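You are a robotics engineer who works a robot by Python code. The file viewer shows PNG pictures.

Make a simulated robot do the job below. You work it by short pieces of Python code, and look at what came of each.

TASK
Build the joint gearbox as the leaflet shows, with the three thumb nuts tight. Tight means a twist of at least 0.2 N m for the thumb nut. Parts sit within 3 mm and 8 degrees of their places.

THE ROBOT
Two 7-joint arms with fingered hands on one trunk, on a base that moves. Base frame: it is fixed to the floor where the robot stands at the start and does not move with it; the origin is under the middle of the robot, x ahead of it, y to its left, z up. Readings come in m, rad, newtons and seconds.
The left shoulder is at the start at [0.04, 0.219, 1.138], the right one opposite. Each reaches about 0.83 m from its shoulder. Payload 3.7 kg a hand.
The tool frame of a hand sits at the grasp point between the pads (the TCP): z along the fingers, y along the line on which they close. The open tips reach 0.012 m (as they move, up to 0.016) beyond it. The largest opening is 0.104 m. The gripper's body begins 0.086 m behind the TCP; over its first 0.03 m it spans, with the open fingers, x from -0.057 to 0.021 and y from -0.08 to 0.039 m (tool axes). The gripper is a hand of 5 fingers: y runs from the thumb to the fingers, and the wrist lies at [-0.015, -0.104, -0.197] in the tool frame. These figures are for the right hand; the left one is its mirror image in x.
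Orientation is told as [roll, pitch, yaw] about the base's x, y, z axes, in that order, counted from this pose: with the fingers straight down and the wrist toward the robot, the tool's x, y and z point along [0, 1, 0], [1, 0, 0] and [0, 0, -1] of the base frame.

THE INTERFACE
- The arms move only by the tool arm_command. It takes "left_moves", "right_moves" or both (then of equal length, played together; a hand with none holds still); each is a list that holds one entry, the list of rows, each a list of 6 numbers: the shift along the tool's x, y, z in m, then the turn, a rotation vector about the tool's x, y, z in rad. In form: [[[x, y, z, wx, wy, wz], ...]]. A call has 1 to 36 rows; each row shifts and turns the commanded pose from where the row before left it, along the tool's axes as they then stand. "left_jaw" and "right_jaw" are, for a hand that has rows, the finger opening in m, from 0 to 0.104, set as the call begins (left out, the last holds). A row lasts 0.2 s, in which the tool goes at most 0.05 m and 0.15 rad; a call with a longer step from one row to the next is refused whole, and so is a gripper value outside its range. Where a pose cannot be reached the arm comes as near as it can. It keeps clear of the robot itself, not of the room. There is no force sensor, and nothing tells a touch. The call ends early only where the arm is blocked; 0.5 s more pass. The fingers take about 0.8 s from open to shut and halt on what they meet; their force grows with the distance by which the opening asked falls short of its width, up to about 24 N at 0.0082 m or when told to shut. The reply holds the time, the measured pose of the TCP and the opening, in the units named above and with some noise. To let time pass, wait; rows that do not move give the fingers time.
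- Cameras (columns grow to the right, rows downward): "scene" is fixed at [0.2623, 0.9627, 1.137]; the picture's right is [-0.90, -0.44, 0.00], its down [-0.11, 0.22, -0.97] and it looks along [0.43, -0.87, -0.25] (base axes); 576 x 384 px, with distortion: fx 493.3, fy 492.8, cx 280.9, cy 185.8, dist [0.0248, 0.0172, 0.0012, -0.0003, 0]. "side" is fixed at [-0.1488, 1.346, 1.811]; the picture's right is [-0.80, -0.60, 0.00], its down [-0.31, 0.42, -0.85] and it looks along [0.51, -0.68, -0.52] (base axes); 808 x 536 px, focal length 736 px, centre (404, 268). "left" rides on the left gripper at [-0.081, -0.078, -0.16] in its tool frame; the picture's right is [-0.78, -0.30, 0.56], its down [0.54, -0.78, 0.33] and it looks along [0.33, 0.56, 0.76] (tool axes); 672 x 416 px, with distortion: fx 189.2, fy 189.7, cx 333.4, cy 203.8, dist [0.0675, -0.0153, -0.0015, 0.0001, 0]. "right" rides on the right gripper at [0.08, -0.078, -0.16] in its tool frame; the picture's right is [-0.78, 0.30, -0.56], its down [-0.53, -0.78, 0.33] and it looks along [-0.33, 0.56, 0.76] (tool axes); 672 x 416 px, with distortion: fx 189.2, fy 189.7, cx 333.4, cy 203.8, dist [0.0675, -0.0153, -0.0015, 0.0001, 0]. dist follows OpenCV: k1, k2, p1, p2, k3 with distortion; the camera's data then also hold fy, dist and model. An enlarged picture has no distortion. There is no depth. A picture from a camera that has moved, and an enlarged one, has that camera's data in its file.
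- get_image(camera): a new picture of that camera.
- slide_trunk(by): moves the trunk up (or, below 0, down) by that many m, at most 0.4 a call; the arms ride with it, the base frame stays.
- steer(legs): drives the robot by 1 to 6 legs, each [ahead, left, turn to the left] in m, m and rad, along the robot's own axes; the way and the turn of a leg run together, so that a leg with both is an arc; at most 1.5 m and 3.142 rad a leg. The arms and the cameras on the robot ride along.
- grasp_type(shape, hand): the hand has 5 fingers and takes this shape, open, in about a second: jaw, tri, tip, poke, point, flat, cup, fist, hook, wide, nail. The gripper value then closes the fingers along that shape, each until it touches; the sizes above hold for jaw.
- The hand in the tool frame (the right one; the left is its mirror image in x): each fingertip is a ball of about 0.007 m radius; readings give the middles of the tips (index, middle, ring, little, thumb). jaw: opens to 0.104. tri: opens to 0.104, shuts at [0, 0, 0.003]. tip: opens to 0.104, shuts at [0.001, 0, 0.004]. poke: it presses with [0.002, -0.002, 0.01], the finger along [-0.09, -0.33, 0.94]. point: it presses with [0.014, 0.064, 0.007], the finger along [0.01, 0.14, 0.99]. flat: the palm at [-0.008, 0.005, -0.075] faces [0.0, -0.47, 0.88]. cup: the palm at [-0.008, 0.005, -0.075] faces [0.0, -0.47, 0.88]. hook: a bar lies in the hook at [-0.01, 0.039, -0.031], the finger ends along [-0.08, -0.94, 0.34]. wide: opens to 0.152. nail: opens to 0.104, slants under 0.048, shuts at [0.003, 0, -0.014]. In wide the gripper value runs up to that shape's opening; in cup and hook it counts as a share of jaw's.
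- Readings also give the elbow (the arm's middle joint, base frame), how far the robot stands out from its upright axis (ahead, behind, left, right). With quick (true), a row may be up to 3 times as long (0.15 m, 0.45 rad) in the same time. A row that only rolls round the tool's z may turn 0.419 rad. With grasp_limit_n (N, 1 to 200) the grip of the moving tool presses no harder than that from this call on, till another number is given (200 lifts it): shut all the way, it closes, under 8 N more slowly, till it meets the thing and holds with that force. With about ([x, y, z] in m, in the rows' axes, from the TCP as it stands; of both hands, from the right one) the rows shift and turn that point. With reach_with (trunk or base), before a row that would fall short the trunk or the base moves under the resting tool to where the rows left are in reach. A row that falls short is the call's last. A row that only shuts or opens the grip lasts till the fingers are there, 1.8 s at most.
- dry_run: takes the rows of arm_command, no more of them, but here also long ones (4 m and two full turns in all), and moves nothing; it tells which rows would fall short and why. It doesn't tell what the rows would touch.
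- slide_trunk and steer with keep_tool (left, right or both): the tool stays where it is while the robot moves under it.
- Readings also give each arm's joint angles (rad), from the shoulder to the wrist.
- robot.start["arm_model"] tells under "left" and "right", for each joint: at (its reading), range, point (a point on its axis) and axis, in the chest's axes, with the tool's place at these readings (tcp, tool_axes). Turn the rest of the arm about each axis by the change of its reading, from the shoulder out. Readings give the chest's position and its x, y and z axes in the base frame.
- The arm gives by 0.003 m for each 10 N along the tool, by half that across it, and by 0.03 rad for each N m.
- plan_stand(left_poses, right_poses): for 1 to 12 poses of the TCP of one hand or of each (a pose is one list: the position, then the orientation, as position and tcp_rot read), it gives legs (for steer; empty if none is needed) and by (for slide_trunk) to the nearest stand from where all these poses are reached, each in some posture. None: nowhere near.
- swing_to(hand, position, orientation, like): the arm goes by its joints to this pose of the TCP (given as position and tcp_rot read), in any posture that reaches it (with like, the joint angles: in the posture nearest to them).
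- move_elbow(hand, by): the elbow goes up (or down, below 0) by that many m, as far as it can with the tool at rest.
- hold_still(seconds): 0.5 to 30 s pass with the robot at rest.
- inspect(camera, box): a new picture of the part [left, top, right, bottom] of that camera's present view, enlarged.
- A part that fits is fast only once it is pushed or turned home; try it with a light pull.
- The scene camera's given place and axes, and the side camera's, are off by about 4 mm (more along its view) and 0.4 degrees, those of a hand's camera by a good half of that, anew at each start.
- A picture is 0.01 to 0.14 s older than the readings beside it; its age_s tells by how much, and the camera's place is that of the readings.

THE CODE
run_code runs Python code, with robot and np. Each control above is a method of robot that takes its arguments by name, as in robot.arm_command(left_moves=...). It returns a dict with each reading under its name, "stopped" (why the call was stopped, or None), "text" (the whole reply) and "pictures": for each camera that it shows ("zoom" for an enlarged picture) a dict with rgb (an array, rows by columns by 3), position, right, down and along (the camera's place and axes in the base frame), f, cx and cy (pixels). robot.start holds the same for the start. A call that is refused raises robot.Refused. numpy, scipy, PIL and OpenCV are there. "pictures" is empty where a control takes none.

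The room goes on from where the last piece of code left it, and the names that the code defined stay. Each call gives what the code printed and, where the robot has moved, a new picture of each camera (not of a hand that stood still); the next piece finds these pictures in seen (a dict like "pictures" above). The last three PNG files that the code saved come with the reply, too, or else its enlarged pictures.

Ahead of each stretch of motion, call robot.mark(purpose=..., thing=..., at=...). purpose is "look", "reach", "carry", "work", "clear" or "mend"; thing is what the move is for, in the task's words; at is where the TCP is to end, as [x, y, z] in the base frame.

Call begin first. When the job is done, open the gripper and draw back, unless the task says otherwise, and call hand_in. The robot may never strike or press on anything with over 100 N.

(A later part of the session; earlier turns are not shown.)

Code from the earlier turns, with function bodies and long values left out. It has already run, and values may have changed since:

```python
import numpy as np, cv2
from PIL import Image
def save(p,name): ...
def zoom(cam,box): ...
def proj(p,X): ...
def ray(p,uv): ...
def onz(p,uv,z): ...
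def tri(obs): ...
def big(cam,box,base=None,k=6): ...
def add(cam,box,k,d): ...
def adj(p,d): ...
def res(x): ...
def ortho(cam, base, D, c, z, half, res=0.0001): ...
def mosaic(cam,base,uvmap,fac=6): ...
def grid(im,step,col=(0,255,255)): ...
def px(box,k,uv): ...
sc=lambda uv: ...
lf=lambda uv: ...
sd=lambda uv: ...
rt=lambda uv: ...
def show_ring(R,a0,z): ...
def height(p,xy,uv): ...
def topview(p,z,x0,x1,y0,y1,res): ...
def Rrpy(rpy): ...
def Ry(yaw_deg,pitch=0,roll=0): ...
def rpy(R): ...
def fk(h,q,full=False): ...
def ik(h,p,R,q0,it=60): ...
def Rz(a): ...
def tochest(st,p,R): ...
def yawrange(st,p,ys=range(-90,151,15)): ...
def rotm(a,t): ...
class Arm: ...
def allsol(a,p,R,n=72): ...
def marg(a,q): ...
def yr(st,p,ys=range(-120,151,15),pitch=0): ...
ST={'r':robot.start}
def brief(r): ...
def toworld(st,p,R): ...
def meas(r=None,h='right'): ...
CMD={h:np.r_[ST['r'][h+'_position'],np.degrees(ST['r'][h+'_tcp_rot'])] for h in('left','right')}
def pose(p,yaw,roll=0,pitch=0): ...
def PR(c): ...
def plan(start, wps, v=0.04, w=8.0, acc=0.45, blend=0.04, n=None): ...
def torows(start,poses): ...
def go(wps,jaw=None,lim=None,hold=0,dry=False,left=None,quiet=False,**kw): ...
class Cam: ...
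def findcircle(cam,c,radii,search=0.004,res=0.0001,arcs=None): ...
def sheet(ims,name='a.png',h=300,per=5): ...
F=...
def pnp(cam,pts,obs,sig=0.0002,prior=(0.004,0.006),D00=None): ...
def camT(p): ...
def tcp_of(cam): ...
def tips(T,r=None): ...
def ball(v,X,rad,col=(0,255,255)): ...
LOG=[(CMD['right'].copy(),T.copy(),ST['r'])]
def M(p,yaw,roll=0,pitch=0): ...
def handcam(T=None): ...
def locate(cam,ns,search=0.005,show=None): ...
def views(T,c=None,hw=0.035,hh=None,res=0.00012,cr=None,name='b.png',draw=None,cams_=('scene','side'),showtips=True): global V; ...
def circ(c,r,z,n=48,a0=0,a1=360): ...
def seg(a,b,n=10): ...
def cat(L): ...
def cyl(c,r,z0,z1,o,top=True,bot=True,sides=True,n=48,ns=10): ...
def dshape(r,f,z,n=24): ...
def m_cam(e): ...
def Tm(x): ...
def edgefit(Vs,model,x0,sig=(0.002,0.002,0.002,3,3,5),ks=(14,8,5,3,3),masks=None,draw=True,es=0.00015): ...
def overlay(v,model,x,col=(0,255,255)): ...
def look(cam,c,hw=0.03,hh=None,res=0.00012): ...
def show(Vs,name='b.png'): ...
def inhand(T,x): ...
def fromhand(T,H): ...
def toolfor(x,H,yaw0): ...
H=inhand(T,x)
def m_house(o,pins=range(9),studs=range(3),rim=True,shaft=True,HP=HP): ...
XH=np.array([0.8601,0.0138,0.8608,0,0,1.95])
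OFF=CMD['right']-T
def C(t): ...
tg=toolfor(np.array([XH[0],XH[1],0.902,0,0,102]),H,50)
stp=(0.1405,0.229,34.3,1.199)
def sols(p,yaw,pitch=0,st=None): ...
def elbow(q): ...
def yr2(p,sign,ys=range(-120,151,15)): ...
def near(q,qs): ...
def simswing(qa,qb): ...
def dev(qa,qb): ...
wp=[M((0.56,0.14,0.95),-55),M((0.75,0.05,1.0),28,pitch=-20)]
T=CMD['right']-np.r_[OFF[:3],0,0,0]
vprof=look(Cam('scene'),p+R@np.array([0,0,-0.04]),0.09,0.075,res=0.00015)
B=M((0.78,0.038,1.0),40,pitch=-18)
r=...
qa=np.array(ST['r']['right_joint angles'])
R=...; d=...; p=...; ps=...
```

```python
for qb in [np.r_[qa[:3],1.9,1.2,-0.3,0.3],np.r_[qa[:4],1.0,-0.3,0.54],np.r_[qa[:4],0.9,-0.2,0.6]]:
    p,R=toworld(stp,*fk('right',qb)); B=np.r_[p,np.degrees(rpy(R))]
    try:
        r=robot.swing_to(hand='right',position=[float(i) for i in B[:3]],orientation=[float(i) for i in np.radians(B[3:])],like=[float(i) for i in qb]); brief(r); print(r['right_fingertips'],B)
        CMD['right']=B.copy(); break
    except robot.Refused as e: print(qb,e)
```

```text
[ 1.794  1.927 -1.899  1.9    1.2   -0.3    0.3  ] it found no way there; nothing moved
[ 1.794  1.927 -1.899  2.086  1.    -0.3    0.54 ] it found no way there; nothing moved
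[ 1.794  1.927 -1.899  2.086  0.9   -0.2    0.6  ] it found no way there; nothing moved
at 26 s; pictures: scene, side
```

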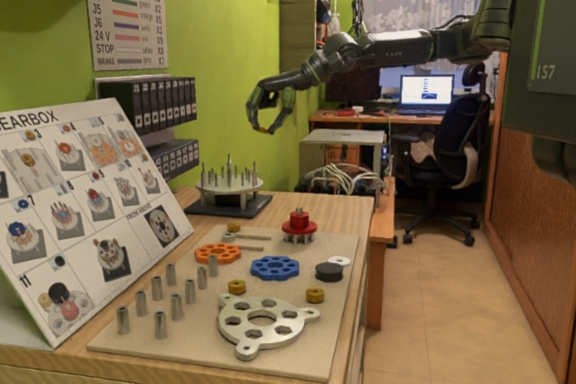

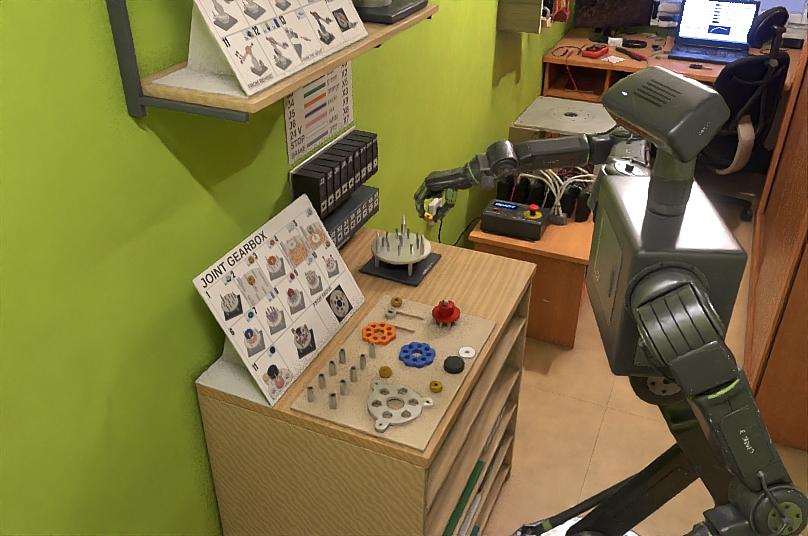

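```python
def dry(wp,start=None,**kw):
    ps=plan(CMD['right'],wp,**kw); rows=torows(CMD['right'],ps)
    if len(rows)>36: return len(rows),'too long'
    return len(rows),robot.dry_run(right_moves=[rows])['text'].split('\n')[0]
def qpose(q):
    p,R=toworld(stp,*fk('right',q)); return np.r_[p,np.degrees(rpy(R))]
fin=[M((0.85,0.02,0.98),51)]
print(dry(fin))
for name,path in dict(a=[(-2.14,-0.25),(-1.2,-0.25),(0,-0.25),(1.0,-0.35)],
                      b=[(-1.2,0.3),(-0.3,0.25),(-0.3,-0.25),(0.8,-0.35)],
                      c=[(-1.0,0.3),(0.0,0.25),(0.6,0.2),(0.6,-0.25)],
                      d=[(-2.14,0.0),(1.0,-0.3)]).items():
    wp=[qpose(np.r_[qa[:4],a,b,qa[4]+qa[6]-a+2*np.pi]) for a,b in path]
    print(name,np.round(np.array(wp)[:,3:]).tolist(),dry(wp+fin,blend=0.02))
```

```text
(6, 'every row is in reach')
a [[11.0, -62.0, 42.0], [12.0, -61.0, 28.0], [6.0, -48.0, 25.0], [4.0, -31.0, 32.0]] (18, 'right hand would fall short: row 14, 15, 16, 17, 18 (row 14: joint 7 at its end (1 is at the shoulder); short by 0.015 m and 0.087 rad; another posture of the arm reaches the last pose; with reach_with the robot looks for a place from which the rows are in reach)')
b [[8.0, -34.0, 46.0], [10.0, -47.0, 51.0], [8.0, -52.0, 24.0], [3.0, -33.0, 29.0]] (17, 'every row is in reach')
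c [[9.0, -36.0, 48.0], [10.0, -51.0, 51.0], [10.0, -57.0, 45.0], [5.0, -40.0, 29.0]] (16, 'every row is in reach')
d [[8.0, -49.0, 38.0], [5.0, -34.0, 33.0]] (12, 'every row is in reach')
at 26 s; pictures: scene, side
```

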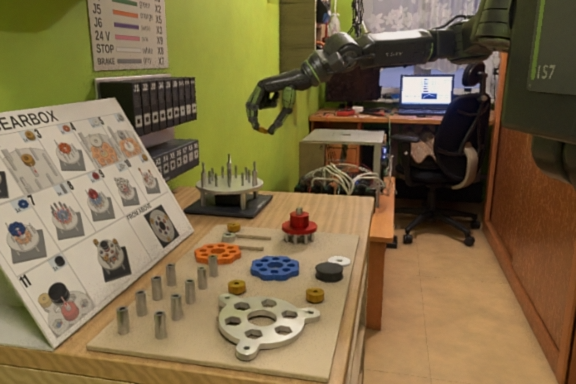

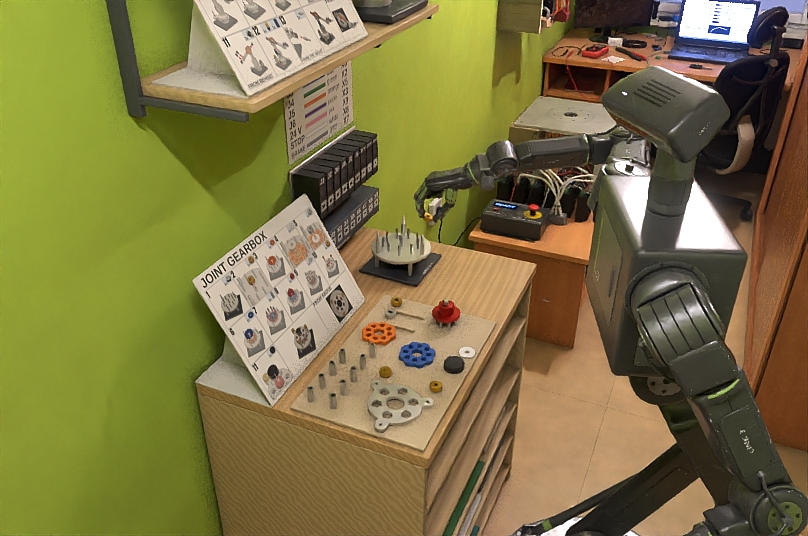

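```python
tail=[M((0.86,0.013,0.95),51),M((0.86,0.013,0.88),51),M((0.86,0.013,0.88),70)]
print(dry(fin+tail))
for name,path in dict(b=[(-1.2,0.3),(-0.3,0.25),(-0.3,-0.25),(0.8,-0.35)],
                      c=[(-1.0,0.3),(0.0,0.25),(0.6,0.2),(0.6,-0.25)],
                      d=[(-2.14,0.0),(1.0,-0.3)]).items():
    wp=[qpose(np.r_[qa[:4],a,b,qa[4]+qa[6]-a+2*np.pi]) for a,b in path]
    print(name,dry(wp+fin+tail,blend=0.02))
for q in sols((0.85,0.02,0.98),51):
    if q[1]>1.2: print(np.round(q,2),np.round(elbow(q),2))
```

```text
(10, 'right hand would fall short: row 8, 9 (row 8: joint 1 at its end (1 is at the shoulder); short by 0.003 m and 0.052 rad; another posture of the arm reaches the last pose; with reach_with the robot looks for a place from which the rows are in reach)')
b (22, 'right hand would fall short: row 21 (row 21: joint 1 at its end (1 is at the shoulder); short by 0.001 m and 0.087 rad; another posture of the arm reaches the last pose; with reach_with the robot looks for a place from which the rows are in reach)')
c (21, 'right hand would fall short: row 20, 21 (row 20: joint 1 at its end (1 is at the shoulder); short by 0.002 m and 0.14 rad; another posture of the arm reaches the last pose; with reach_with the robot looks for a place from which the rows are in reach)')
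d (17, 'right hand would fall short: row 16 (row 16: joint 1, 5 at its end (1 is at the shoulder); short by 0.003 m and 0.105 rad; another posture of the arm reaches the last pose; with reach_with the robot looks for a place from which the rows are in reach)')
[ 2.25  1.42 -2.46  1.25  2.13 -0.86 -0.7 ] [ 0.52 -0.16  1.22]
[ 1.78  1.46 -1.89  1.25  2.   -0.93 -0.65] [ 0.52 -0.16  1.2 ]
[ 1.11  1.46 -1.11  1.25  1.87 -1.01 -0.61] [ 0.52 -0.16  1.18]
[ 0.7   1.41 -0.6   1.25  1.76 -1.08 -0.59] [ 0.52 -0.16  1.16]
[ 0.53  1.34 -0.32  1.25  1.65 -1.16 -0.58] [ 0.52 -0.15  1.14]
[ 0.47  1.27 -0.15  1.25  1.54 -1.24 -0.58] [ 0.52 -0.15  1.12]
[ 2.25  1.42 -2.46  1.25 -1.01  0.86  2.44] [ 0.52 -0.16  1.22]
[ 1.78  1.46 -1.89  1.25 -1.15  0.93  2.49] [ 0.52 -0.16  1.2 ]
[ 1.11  1.46 -1.11  1.25 -1.27  1.01  2.53] [ 0.52 -0.16  1.18]
[ 0.7   1.41 -0.6   1.25 -1.38  1.08  2.55] [ 0.52 -0.16  1.16]
[ 0.53  1.34 -0.32  1.25 -1.49  1.16  2.56] [ 0.52 -0.15  1.14]
[ 0.47  1.27 -0.15  1.25 -1.6   1.24  2.56] [ 0.52 -0.15  1.12]
[-0.9   2.54 -0.69  1.25 -2.02 -0.92 -1.86] [0.58 0.03 1.35]
[-0.85  2.48 -0.61  1.25 -2.16 -0.85 -1.81] [0.57 0.01 1.35]
[-0.79  2.42 -0.54  1.25 -2.31 -0.78 -1.75] [ 0.57 -0.01  1.35]
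[-0.74  2.36 -0.47  1.25 -2.47 -0.73 -1.66] [ 0.56 -0.03  1.35]
[-0.7   2.29 -0.39  1.25 -2.65 -0.69 -1.56] [ 0.55 -0.05  1.34]
[-0.66  2.22 -0.31  1.25 -2.85 -0.66 -1.44] [ 0.55 -0.07  1.34]
[-0.58  2.01 -0.06  1.25  2.81 -0.66 -1.05] [ 0.53 -0.12  1.3 ]
[-0.58  1.93  0.05  1.25  2.62 -0.7  -0.94] [ 0.53 -0.13  1.28]
[-0.61  1.86  0.19  1.25  2.44 -0.74 -0.84] [ 0.52 -0.14  1.26]
[-0.69  1.79  0.37  1.25  2.28 -0.8  -0.76] [ 0.52 -0.15  1.25]
[-0.89  1.72  0.68  1.25  2.13 -0.86 -0.7 ] [ 0.52 -0.16  1.22]
[-0.9   2.54 -0.69  1.25  1.12  0.92  1.28] [0.58 0.03 1.35]
[-0.85  2.48 -0.61  1.25  0.99  0.85  1.33] [0.57 0.01 1.35]
[-0.79  2.42 -0.54  1.25  0.84  0.78  1.4 ] [ 0.57 -0.01  1.35]
[-0.74  2.36 -0.47  1.25  0.67  0.73  1.48] [ 0.56 -0.03  1.35]
[-0.7   2.29 -0.39  1.25  0.49  0.69  1.58] [ 0.55 -0.05  1.34]
[-0.66  2.22 -0.31  1.25  0.29  0.66  1.7 ] [ 0.55 -0.07  1.34]
[-0.62  2.15 -0.23  1.25  0.08  0.64  1.83] [ 0.54 -0.09  1.33]
[-0.6   2.08 -0.15  1.25 -0.13  0.64  1.96] [ 0.54 -0.11  1.31]
[-0.58  2.01 -0.06  1.25 -0.33  0.66  2.09] [ 0.53 -0.12  1.3 ]
[-0.58  1.93  0.05  1.25 -0.52  0.7   2.2 ] [ 0.53 -0.13  1.28]
[-0.61  1.86  0.19  1.25 -0.7   0.74  2.3 ] [ 0.52 -0.14  1.26]
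[-0.69  1.79  0.37  1.25 -0.86  0.8   2.38] [ 0.52 -0.15  1.25]
[-0.89  1.72  0.68  1.25 -1.01  0.86  2.44] [ 0.52 -0.16  1.22]
at 26 s; pictures: scene, side
```

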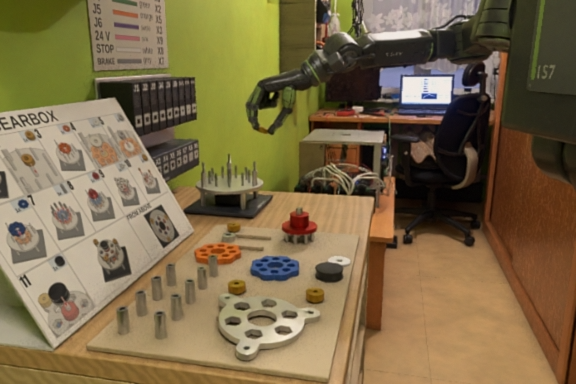

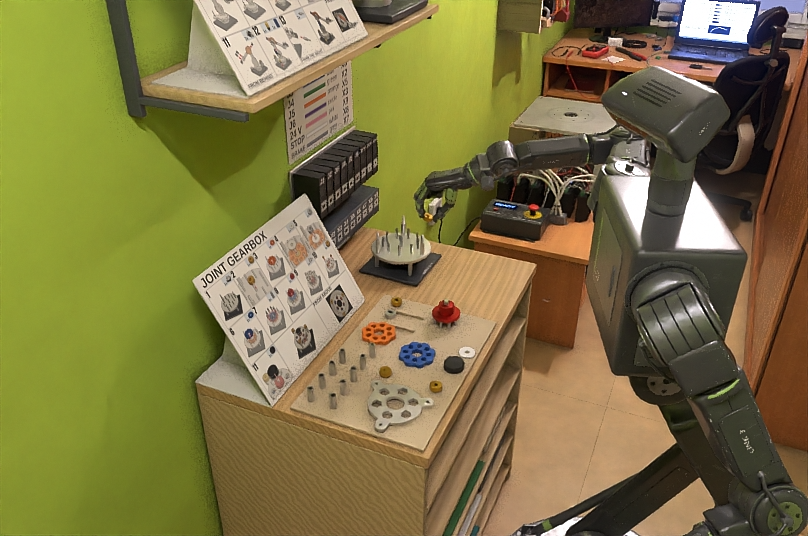

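```python
qm=np.array([1.6,1.80,-1.7,2.0,-0.5,0.0,-1.2])
for qm in [np.array([1.6,1.70,-1.7,1.95,-0.4,-0.3,-1.3]),np.array([1.5,1.45,-1.5,1.95,-0.4,-0.3,-1.3]),np.array([1.3,1.35,-1.3,1.9,0.4,-0.35,-1.2])]:
    d,ps=dev(qa,qm); print(qpose(qm),round(d,3),ps.max(0),ps.min(0),elbow(qm))
    qs=sols((0.80,0.04,1.0),45); qe=near(np.array([0.7,1.3,-0.6,1.6,1.7,-1.0,-0.6]),qs); d,ps=dev(qm,qe); print('   ',np.round(qe,2),round(d,3),ps.max(0),ps.min(0))
```

```text
[  0.8565   0.109    1.2087 170.9931  51.6466  25.4983] 0.099 [0.8565 0.1644 1.2087] [0.7433 0.048  1.0009] [ 0.458  -0.2061  1.1954]
    [ 0.43  1.66 -0.52  1.6   1.81 -0.85 -0.27] 0.12 [0.9098 0.109  1.2087] [ 0.7998 -0.0249  1.0002]
[  0.8265   0.2431   1.26   171.5591  45.8534  40.1817] 0.073 [0.8265 0.2455 1.26  ] [0.7416 0.048  1.0009] [ 0.5207 -0.1577  1.196 ]
    [ 0.43  1.66 -0.52  1.6   1.81 -0.85 -0.27] 0.112 [0.9142 0.2431 1.26  ] [0.7998 0.0189 0.9994]
[   0.8567    0.2595    1.173  -113.4991   38.4542   94.7958] 0.097 [0.8567 0.2595 1.2281] [0.7353 0.048  1.0009] [ 0.5402 -0.1357  1.1803]
    [ 0.43  1.66 -0.52  1.6   1.81 -0.85 -0.27] 0.064 [0.888  0.2595 1.173 ] [0.7998 0.0389 0.995 ]
at 26 s; pictures: none, as the robot has not moved
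```

```python
def swing(B,q):
    try:
        r=robot.swing_to(hand='right',position=[float(i) for i in B[:3]],orientation=[float(i) for i in np.radians(B[3:])],like=[float(i) for i in q]); brief(r); print(r['right_fingertips'],B)
        CMD['right']=B.copy(); return True
    except robot.Refused as e: print(np.round(q,2),e); return False
qm=np.array([1.45,1.5,-1.5,2.0,-0.3,-0.35,-1.3]); print(qpose(qm),dev(qa,qm)[0])
if swing(qpose(qm),qm):
    q1=np.array(ST['r']['right_joint angles']); B=M((0.82,0.03,1.0),48)
    qe=near(np.array([0.55,1.3,-0.35,1.4,1.65,-1.1,-0.55]),sols(B[:3],48)); d,ps=dev(q1,qe); print(qe,d,ps.max(0),ps.min(0))
    if d<0.14 and ps[:,0].max()<0.93: swing(B,qe)
```

```text
[   0.8283    0.2226    1.2301 -179.76     49.8666   43.8349] 0.08125123382102155
[ 1.45  1.5  -1.5   2.   -0.3  -0.35 -1.3 ] it found no way there; nothing moved
at 26 s; pictures: scene, side
```

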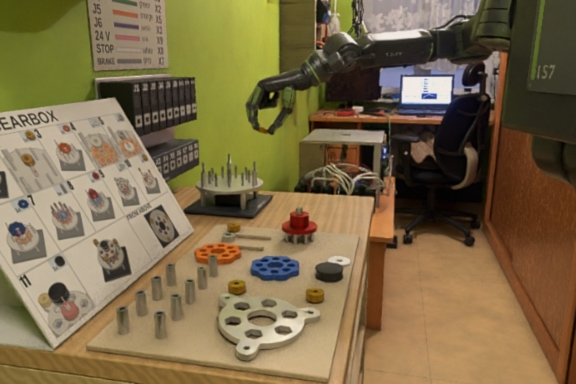

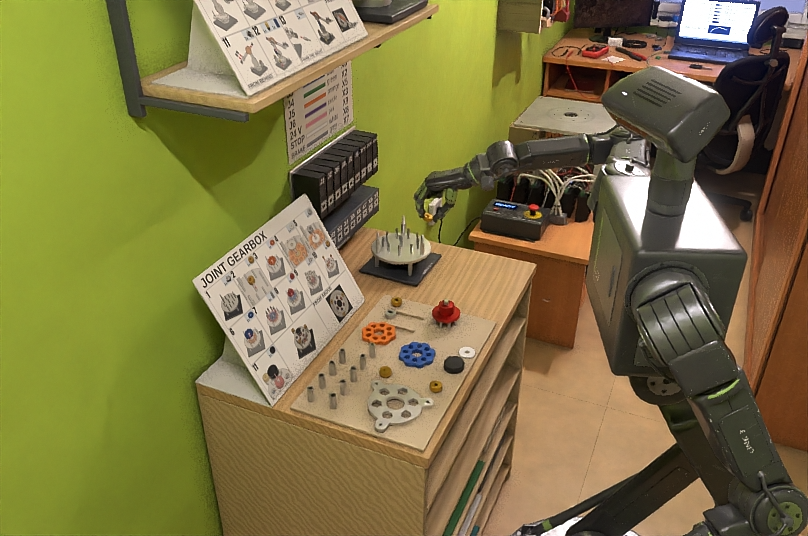

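```python
for dz in (0,0.03,0.06):
  for yw in (51,55):
    wp=[M((0.85,0.02,0.98+dz),yw)]+[M((0.8607,0.0126,z+dz),yw) for z in(0.95,0.875)]
    ps=plan(CMD['right'],wp,v=0.02,w=4,blend=0.02); t=robot.dry_run(right_moves=[torows(CMD['right'],ps)])['text'].split('\n')[0]; print(dz,yw,len(ps),t[:150],np.round(ps[-9:,2],3))
```

```text
0 51 14 every row is in reach [0.984 0.981 0.975 0.958 0.938 0.918 0.898 0.881 0.873]
0 55 15 every row is in reach [0.983 0.981 0.973 0.956 0.937 0.917 0.898 0.881 0.873]
0.03 51 14 every row is in reach [1.005 1.007 1.004 0.987 0.968 0.948 0.928 0.911 0.903]
0.03 55 15 every row is in reach [1.006 1.007 1.003 0.986 0.967 0.947 0.927 0.911 0.903]
0.06 51 14 every row is in reach [1.026 1.032 1.033 1.017 0.998 0.978 0.958 0.941 0.933]
0.06 55 15 every row is in reach [1.028 1.033 1.032 1.016 0.996 0.977 0.957 0.941 0.933]
at 26 s; pictures: scene, side
```

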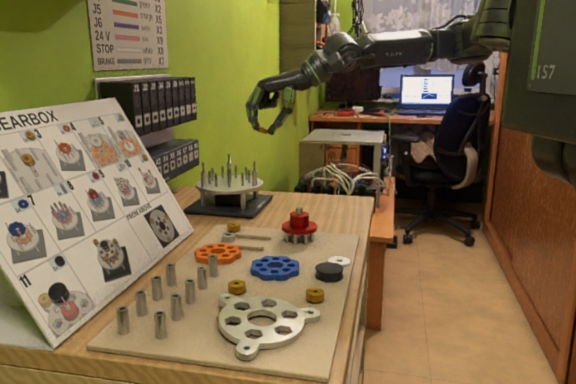

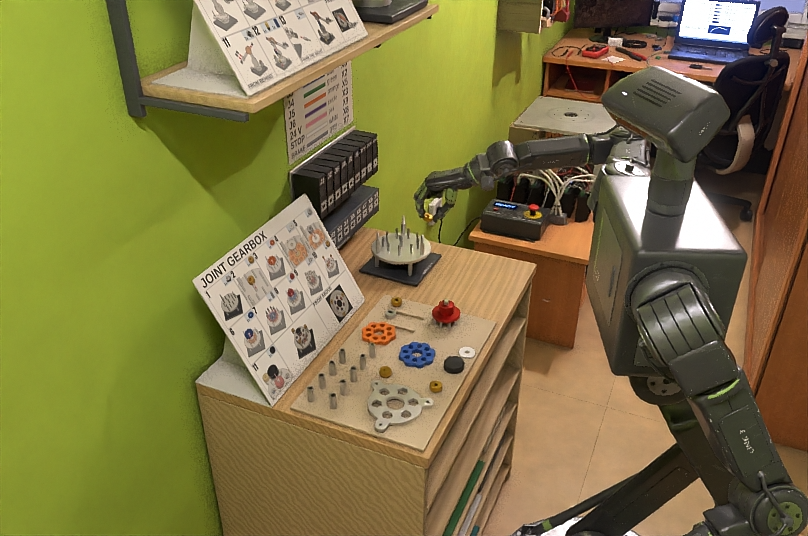

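```python
r=go([M((0.85,0.02,0.98),51),M((0.8607,0.0126,0.945),51)],v=0.02,w=4,blend=0.02); print(r['right_elbow'],r['text'][:300])
```

```text
t 31.3 stop None pos [0.8674, 0.0106, 0.9448] rpy [ 0.11  0.11 51.05] w 0.0154 q [-0.916, 2.321, -0.407, 1.112, -2.396, -0.78, -1.707] chest [0.1407, 0.2287, 1.1973]
  rows 11 cmd [ 0.8654  0.0133  0.9432  0.      0.     51.    ] tips [[0.0088, 0.014, 0.0048], [-0.0084, 0.014, 0.004], [0.0001, -0.018, 0.0035]]
[0.5787, -0.0244, 1.3103] t: 31.3
left_position: [0.1282, 0.6594, 0.6019]
left_tcp_rot: [0.003, -0.001, 0.592]
left_gripper_width: 0.1038
left_shape: jaw
left_fingertips: [[-0.0063, 0.0577, 0.0031], [0.0111, 0.0594, 0.0036], [0.0277, 0.0602, -0.0001], [0.0427, 0.0572, -0.0184], [0.0005, -0.058, 0.0018]]
left_joint angles: [-
at 31 s; pictures: scene, right, side
```

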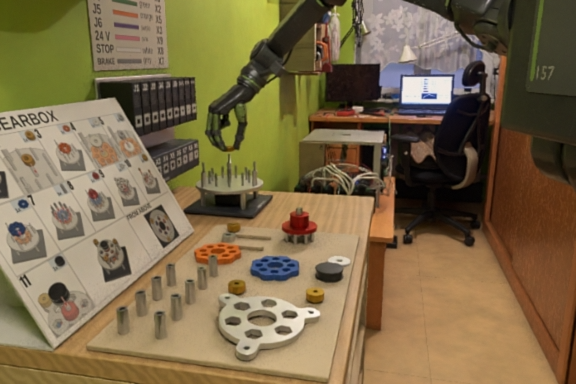

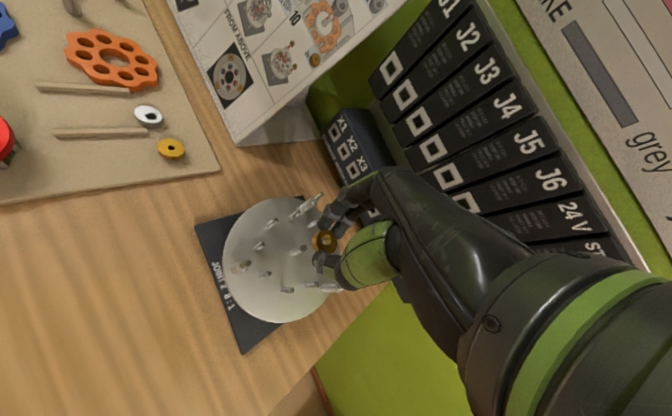

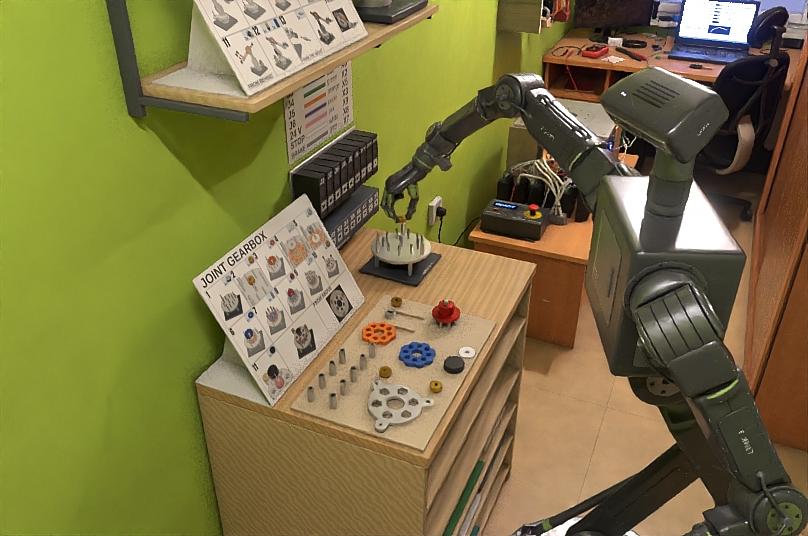

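```python
def handmask(v,cam,grow=6):
    # the hand's fixed outline in its own camera, plus dark areas round the fingers
    H_,W_=v['raw'].shape[:2]; g=np.stack(np.meshgrid(np.arange(0,W_,4),np.arange(0,H_,4)),-1).astype(float); uv=proj(cam.p,v['position']+ray(v,g))
    m=np.zeros((416,672),np.uint8); cv2.fillPoly(m,[np.array([(384,166),(410,166),(540,252),(672,262),(672,416),(465,416),(455,360),(395,283),(352,298),(338,275),(350,240),(378,215),(345,200),(350,178)])],1)
    a=cv2.remap(m,uv[...,0].astype(np.float32),uv[...,1].astype(np.float32),cv2.INTER_NEAREST); a=cv2.resize(a,(W_,H_),interpolation=cv2.INTER_NEAREST)
    f=cv2.GaussianBlur(v['raw'],(0,0),2).astype(float); dark=((f.max(-1)<62)|((f[...,1]>f[...,0]*1.05)&(f[...,2]<f[...,1]*0.6))).astype(np.uint8)
    dark=cv2.morphologyEx(dark,cv2.MORPH_OPEN,np.ones((25,25),np.uint8))
    M_=cv2.dilate(a|dark,np.ones((2*grow+1,2*grow+1),np.uint8))
    return lambda q,X:M_[np.clip(q[:,1].astype(int),0,H_-1),np.clip(q[:,0].astype(int),0,W_-1)]==0
def locH(cam,ns=('nutA',),model=None,search=0.006,ks=(12,8,5,3,3),name='a.png'):
    model=model or m_house
    if len(ns):
        o=[findcircle(cam,np.array(F[n][0]),F[n][1],search=search,res=0.0002)[0] for n in ns]; pnp(cam,[F[n][0] for n in ns],o,D00=cam.D00,prior=(0.004,0.002))
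    for it in range(2):
        v=look(cam,XH[:3]+[0,0,0.015],0.09,0.08,res=0.00018)
        xh=edgefit([v],model,XH,sig=(0.002,0.002,0.002,0.4,0.4,0.6),ks=ks if it==0 else (4,3),masks=[handmask(v,cam)],es=0.0002)
        L=np.vstack([circ((0,0),0.05,0,4)[0],circ((0,0),0.04,0.035,4,45,405)[0]]); p0,Q0=Tm(XH); p1,Q1=Tm(xh)
        o=[findcircle(cam,np.array(F[n][0]),F[n][1],search=0.003,res=0.00015)[0] for n in ns]
        e=pnp(cam,list(L@Q0.T+p0)+[F[n][0] for n in ns],list(L@Q1.T+p1)+o,D00=cam.D00,prior=(0.003,0.005))
    T=tcp_of(cam); print('res',np.round(e,2),'\n T',T,'cmd-T',(CMD['right']-T)*[1e3,1e3,1e3,1,1,1]); LOG.append((CMD['right'].copy(),T.copy(),ST['r']))
    if name: show([v],name)
    return T
cr=handcam(); T=locH(cr,('nutA','gray','orange'))
Vs=[look(c,T[:3]-[0,0,0.005]) for c in(cr,Cam('scene'),Cam('side'))]
x=edgefit(Vs,m_cam(-0.0025),fromhand(T,H),sig=(0.003,0.003,0.003,8,8,8),ks=(20,14,8,5,3,3)); print(x); show(Vs,'b.png')
p,R=Tm(x); print((tips(T)[[0,1,4]]-p)@R)
im=cr.ortho([XH[0],XH[1],0.8928],0.012,0.00004); im2=Cam('side').ortho([XH[0],XH[1],0.8928],0.012,0.00004); Image.fromarray(np.hstack([grid(im,125),grid(im2,125)])).save('c.png')
```

```text
res [0.08 0.06 0.06 0.01 0.01 0.05 0.09 0.02 0.28 0.07 0.14] 
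 T [ 0.8614  0.0127  0.945   0.1079 -0.1758 51.0454] cmd-T [ 3.9266  0.5614 -1.8619 -0.1079  0.1758 -0.0454]
[  0.8604   0.014    0.9342  -0.3188  -2.1396 103.4815]
[[ 0.0143 -0.0065  0.0056]
 [ 0.0007 -0.017   0.0068]
 [-0.0121  0.0136  0.0079]]
at 31 s; pictures: a.png, b.png, c.png
```

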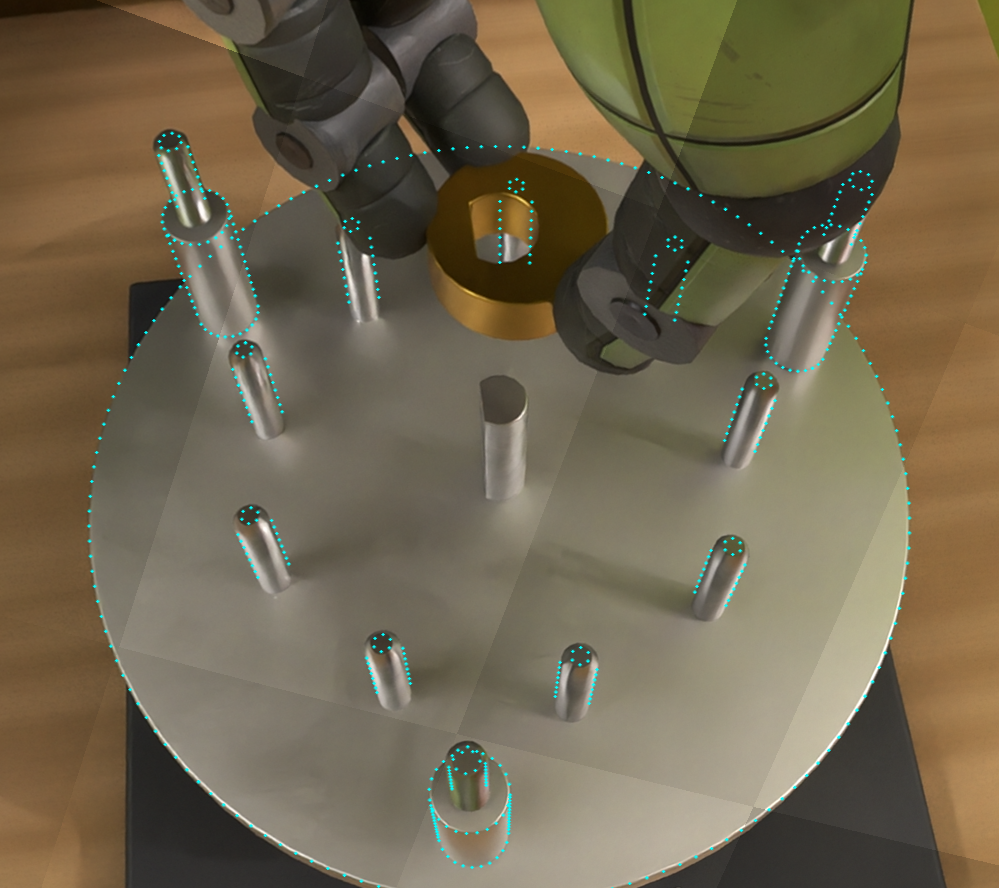

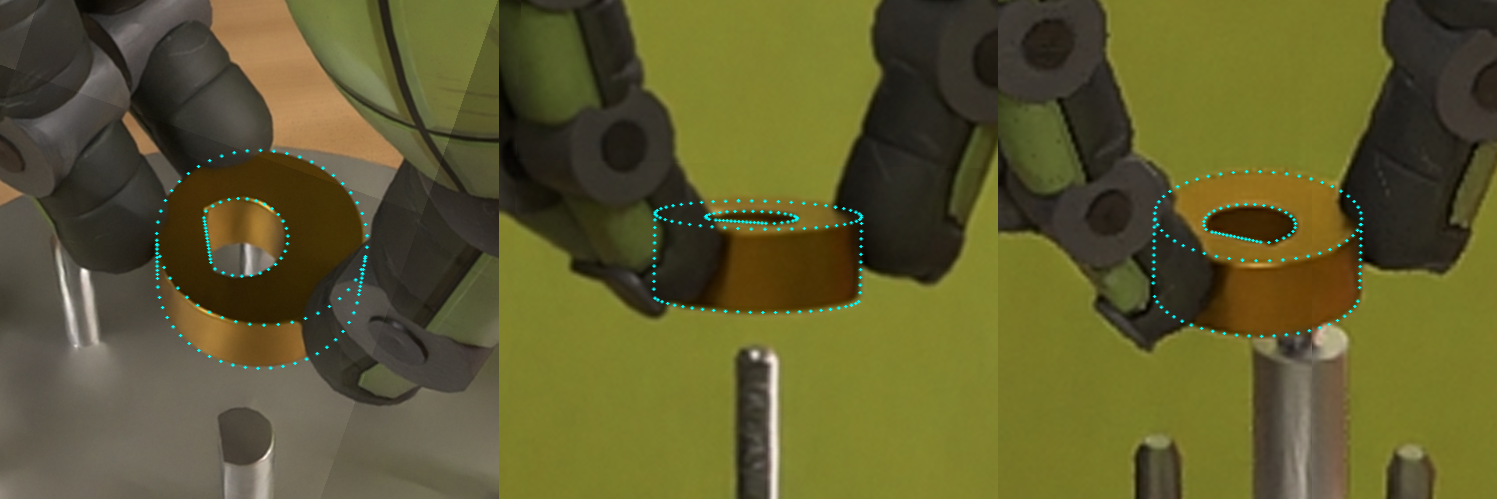

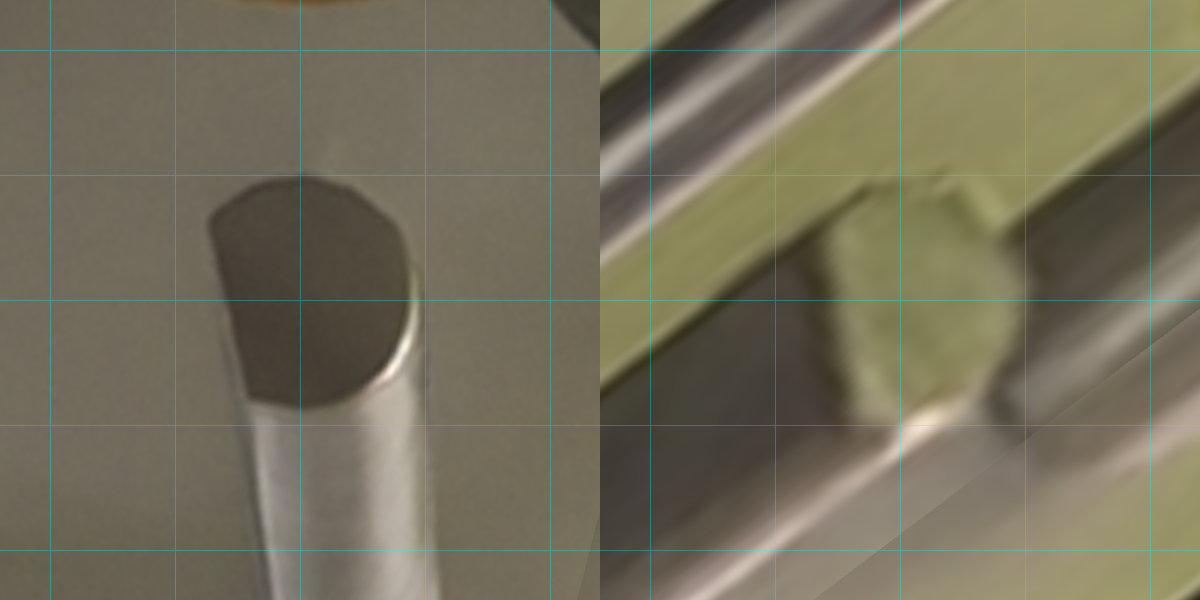

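```python
H=inhand(T,x)
def shift(d,dyaw=0,droll=0,dpitch=0): return CMD['right']+np.r_[d,droll,dpitch,dyaw]
def part(model,H,T,cr,hw=0.03,res=0.00012,sig=(0.001,0.001,0.001,2,2,3),ks=(8,5,3,3),name='b.png',dz=0.005,cams_=('scene','side'),hh=None):
    global Vs
    x0=fromhand(T,H); Vs=[look(c,x0[:3]+[0,0,dz],hw,hh,res=res) for c in [cr]+[Cam(n) for n in cams_]]
    x=edgefit(Vs,model,x0,sig=sig,ks=ks); print('part',x,'moved in hand',(x-x0)*[1e3,1e3,1e3,1,1,1])
    if name: show(Vs,name)
    return x
OFF=CMD['right']-T
r=go([shift(np.array([XH[0],XH[1]+0.0001,0.8955])-x[:3],dyaw=-1.0)],v=0.012)
cr=handcam(); T=locH(cr,('nutA','gray'),name=None); x=part(m_cam(-0.0025),H,T,cr)
```

```text
t 32.5 stop None pos [0.8651, 0.0103, 0.9048] rpy [ 0.   -0.23 50.02] w 0.0165 q [-1.014, 2.274, -0.318, 1.103, -2.363, -0.717, -1.766] chest [0.1408, 0.2286, 1.1973]
  rows 5 cmd [ 0.8651  0.0132  0.9045  0.      0.     50.    ] tips [[0.0088, 0.014, 0.0048], [-0.0077, 0.015, 0.0047], [0.0001, -0.018, 0.0035]]
res [0.08 0.07 0.03 0.04 0.02 0.05 0.09 0.03 0.19 0.14] 
 T [ 0.8594  0.0126  0.9059  0.0517 -0.2948 49.9561] cmd-T [ 5.653   0.6445 -1.3594 -0.0517  0.2948  0.0439]
part [  0.8584   0.014    0.8956   0.1678  -0.9993 102.8376] moved in hand [-0.0381  0.113   0.6319  0.6153  1.1682  0.4407]
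at 33 s; pictures: scene, right, side, b.png
```

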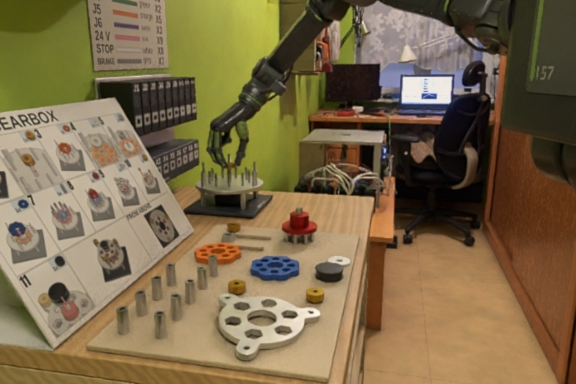

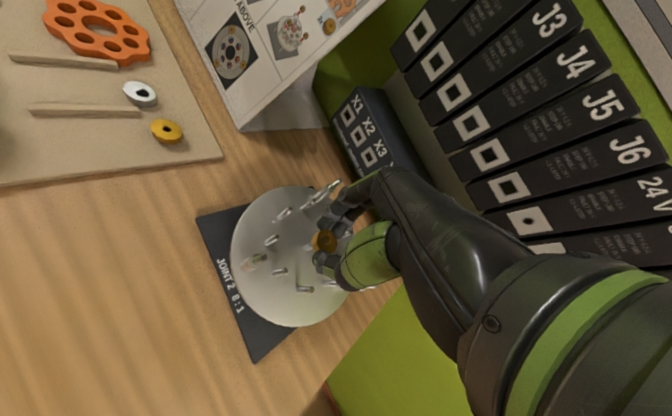

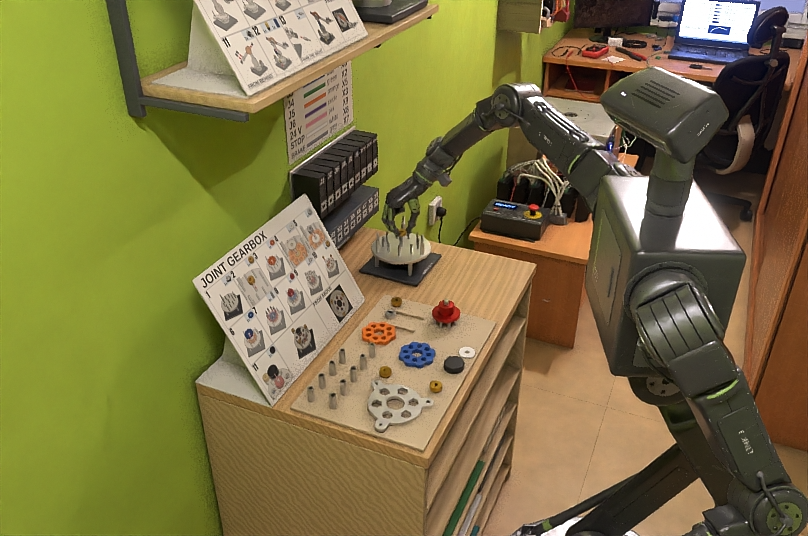

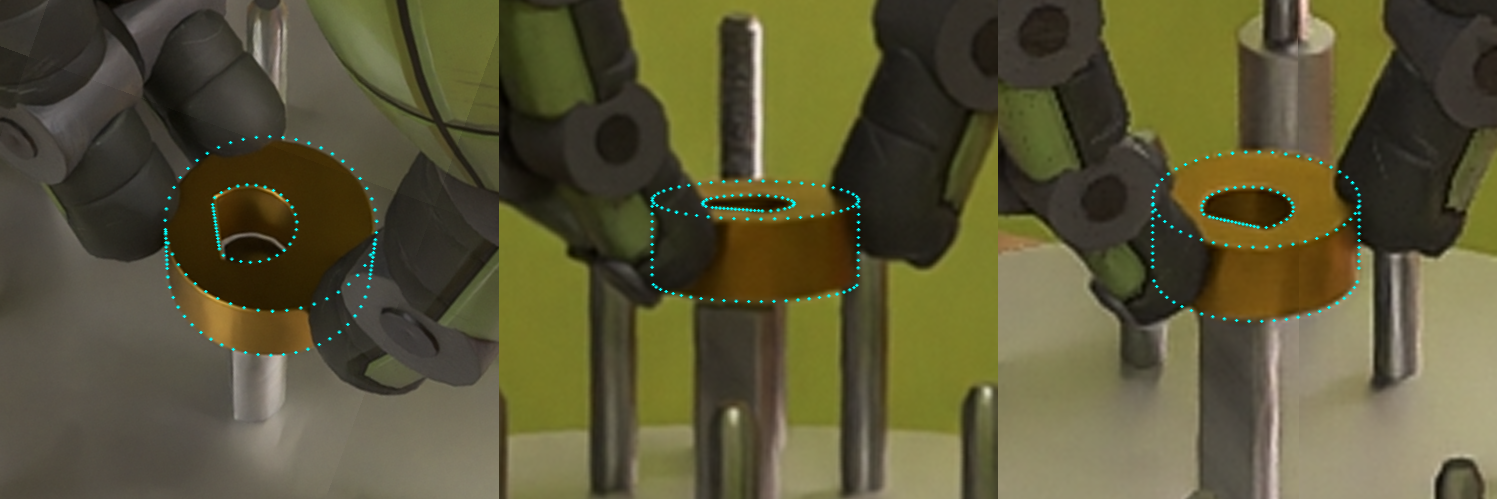

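```python
H=inhand(T,x)
r=go([shift(np.array([XH[0],XH[1]+0.0001,0.8942])-x[:3],dyaw=-0.4)],v=0.012)
OFF[:3]+=0; cr=handcam(T+np.r_[XH[0]-x[0],0,-0.0014,0,0,-0.4]); T=locH(cr,('nutA','gray'),name=None); x=part(m_cam(-0.0025),H,T,cr,name='a.png')
OFF=CMD['right']-T
if np.linalg.norm(x[:2]-XH[:2])<0.0005:
    r=go([shift(np.r_[(XH[:2]-x[:2])*0.7,-0.009])],v=0.004)
    cr=handcam(); T=locH(cr,('nutA','gray'),name=None); x=part(m_cam(-0.0025),H,T,cr,ks=(14,8,5,3,3),sig=(0.002,0.002,0.003,5,5,5))
```

```text
t 33.5 stop None pos [0.8682, 0.012, 0.9047] rpy [-0.06 -0.11 49.68] w 0.0165 q [-1.025, 2.279, -0.314, 1.091, -2.361, -0.717, -1.756] chest [0.1407, 0.229, 1.1973]
  rows 2 cmd [ 0.8668  0.0131  0.9031  0.      0.     49.6   ] tips [[0.0088, 0.014, 0.0048], [-0.0077, 0.015, 0.0047], [0.0001, -0.018, 0.0035]]
res [0.07 0.05 0.03 0.02 0.01 0.05 0.07 0.01 0.19 0.11] 
 T [ 0.8621  0.0134  0.906  -0.1975 -0.3086 49.6197] cmd-T [ 4.7041 -0.2153 -2.9243  0.1975  0.3086 -0.0197]
part [  0.8611   0.0146   0.895    0.6908  -0.6961 102.7211] moved in hand [ 0.0326 -0.1011 -0.7939  0.6844  0.1128  0.2186]
at 33 s; pictures: scene, side, a.png
```

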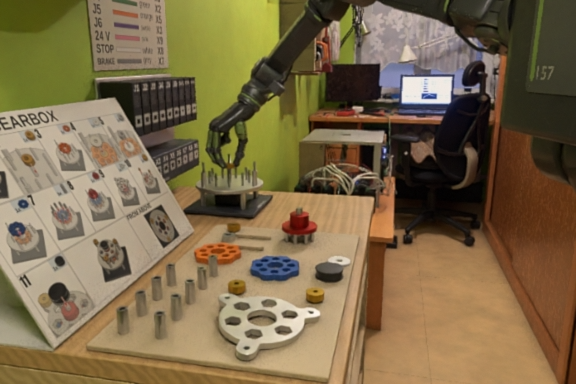

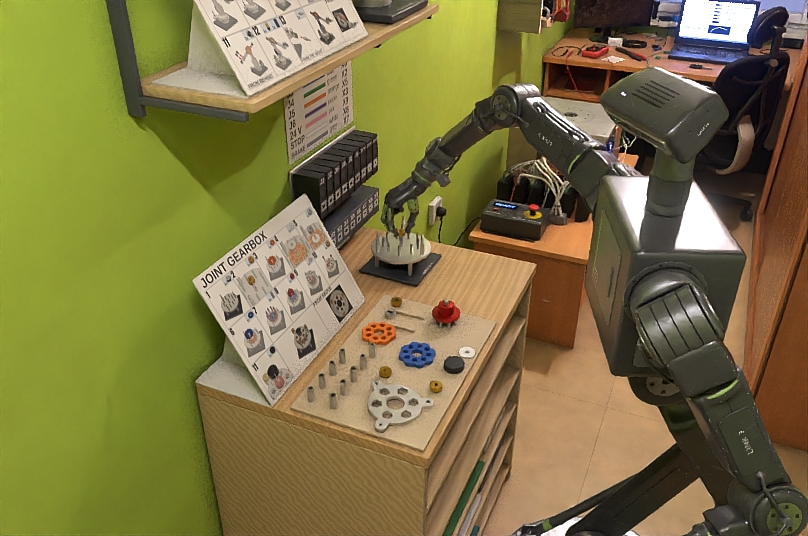

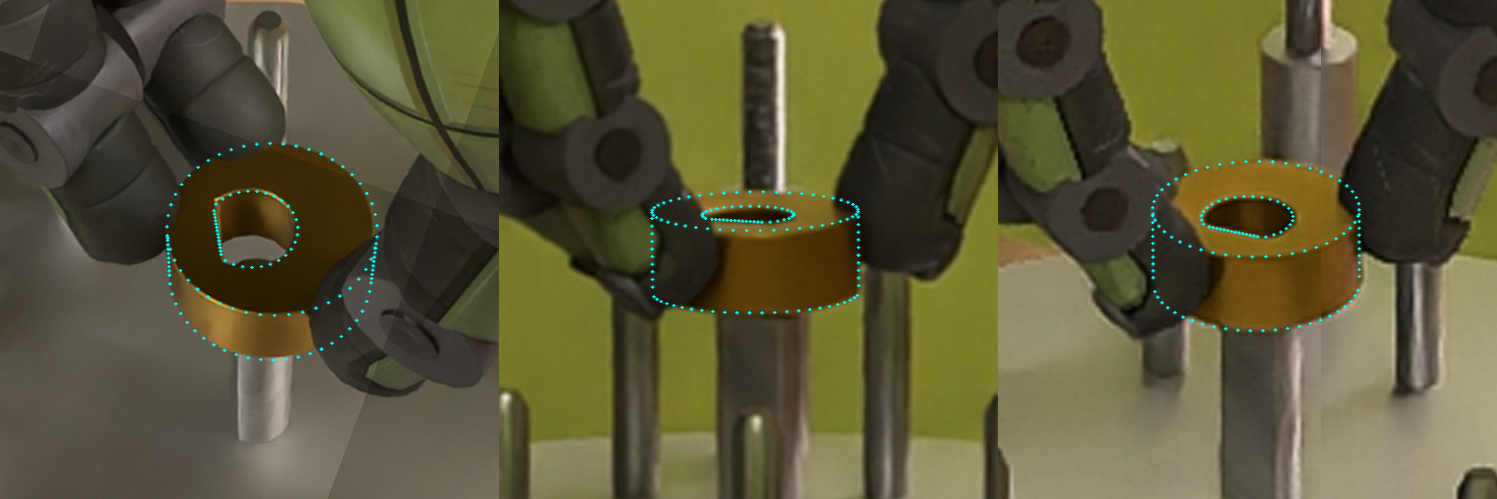

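```python
r=go([shift(np.r_[0,0,-0.0015])],hold=1)
cr=handcam(); T=locH(cr,('nutA','gray'),name=None); x=part(m_cam(-0.0025),H,T,cr,name='a.png')
OFF=CMD['right']-T
```

```text
t 34.0 stop None pos [0.8665, 0.012, 0.9047] rpy [-0.06 -0.11 49.68] w 0.0165 q [-1.028, 2.279, -0.312, 1.091, -2.36, -0.716, -1.758] chest [0.1407, 0.2288, 1.1973]
  rows 2 cmd [ 0.8668  0.0131  0.9016  0.      0.     49.6   ] tips [[0.009, 0.0143, 0.0041], [-0.0078, 0.0139, 0.0041], [0.0009, -0.0176, 0.0029]]
res [0.08 0.05 0.03 0.03 0.02 0.06 0.08 0.02 0.19 0.15] 
 T [ 0.862   0.0133  0.9049 -0.1001 -0.1967 49.6521] cmd-T [ 4.8001 -0.1623 -3.3323  0.1001  0.1967 -0.0521]
part [  0.8605   0.0149   0.8941   0.5352  -1.3869 102.172 ] moved in hand [-0.4418  0.2153 -0.5724  0.3808 -0.5678 -0.3612]
at 34 s; pictures: scene, side, a.png
```

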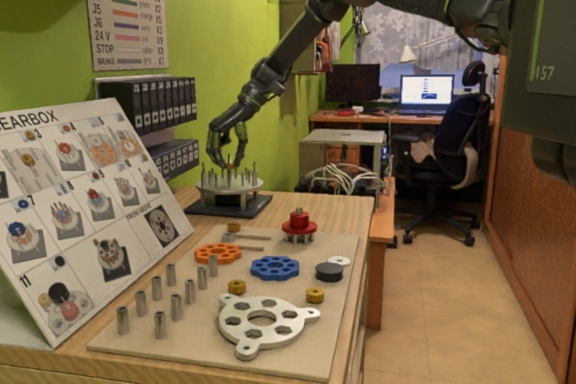

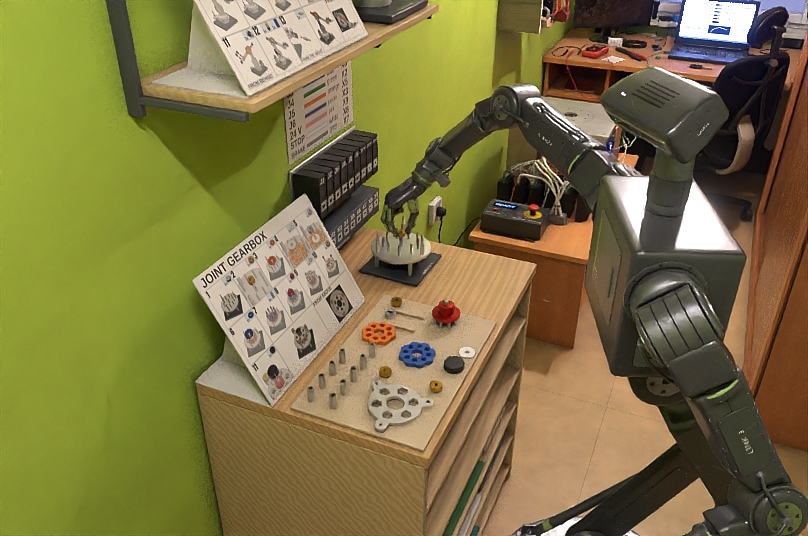

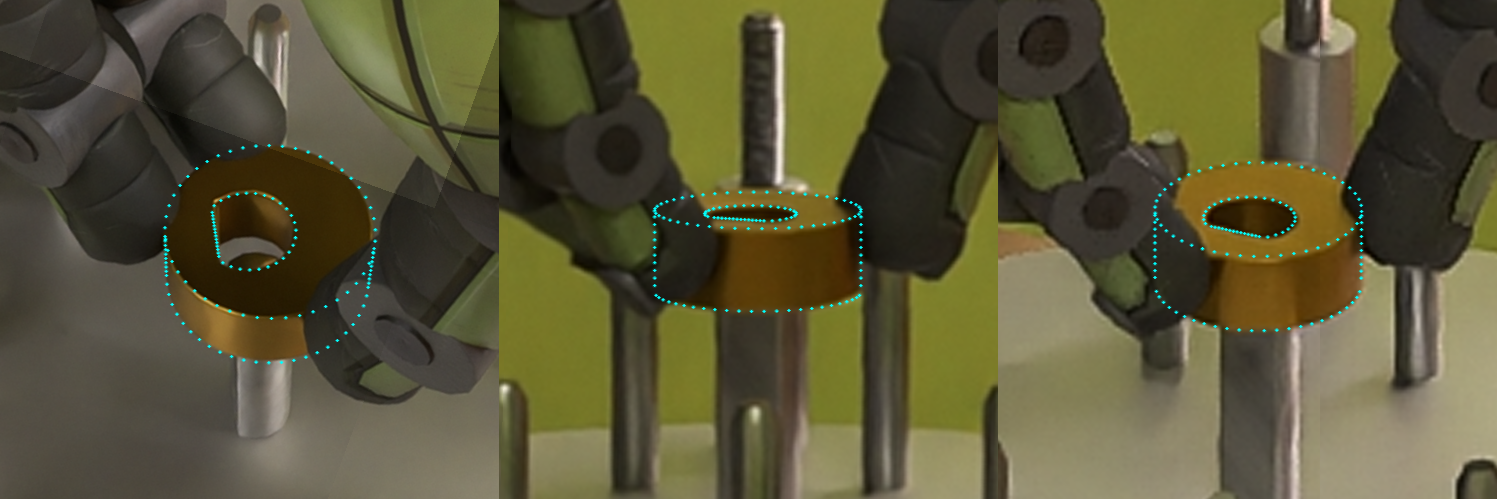

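```python
r=go([shift(np.r_[-0.0003,-0.0008,-0.0006])],hold=1)
cr=handcam(); T=locH(cr,('nutA','gray'),name=None); x=part(m_cam(-0.0025),H,T,cr,name='a.png')
OFF=CMD['right']-T
```

```text
t 34.7 stop None pos [0.8672, 0.0089, 0.9033] rpy [-0.06 -0.11 49.68] w 0.0165 q [-1.03, 2.274, -0.311, 1.089, -2.36, -0.717, -1.761] chest [0.1408, 0.2288, 1.1973]
  rows 2 cmd [ 0.8665  0.0123  0.901   0.      0.     49.6   ] tips [[0.009, 0.0143, 0.0041], [-0.0078, 0.0139, 0.0041], [0.0009, -0.0176, 0.0029]]
res [0.1  0.08 0.04 0.04 0.01 0.06 0.1  0.03 0.19 0.14] 
 T [ 0.8616  0.0118  0.9036 -0.0896 -0.2178 49.6647] cmd-T [ 4.9253  0.5807 -2.5776  0.0896  0.2178 -0.0647]
part [  0.8603   0.0135   0.8929   0.3743  -1.0508 102.1376] moved in hand [-0.2697  0.3149 -0.379   0.2304 -0.2106 -0.4084]
at 35 s; pictures: scene, side, a.png
```

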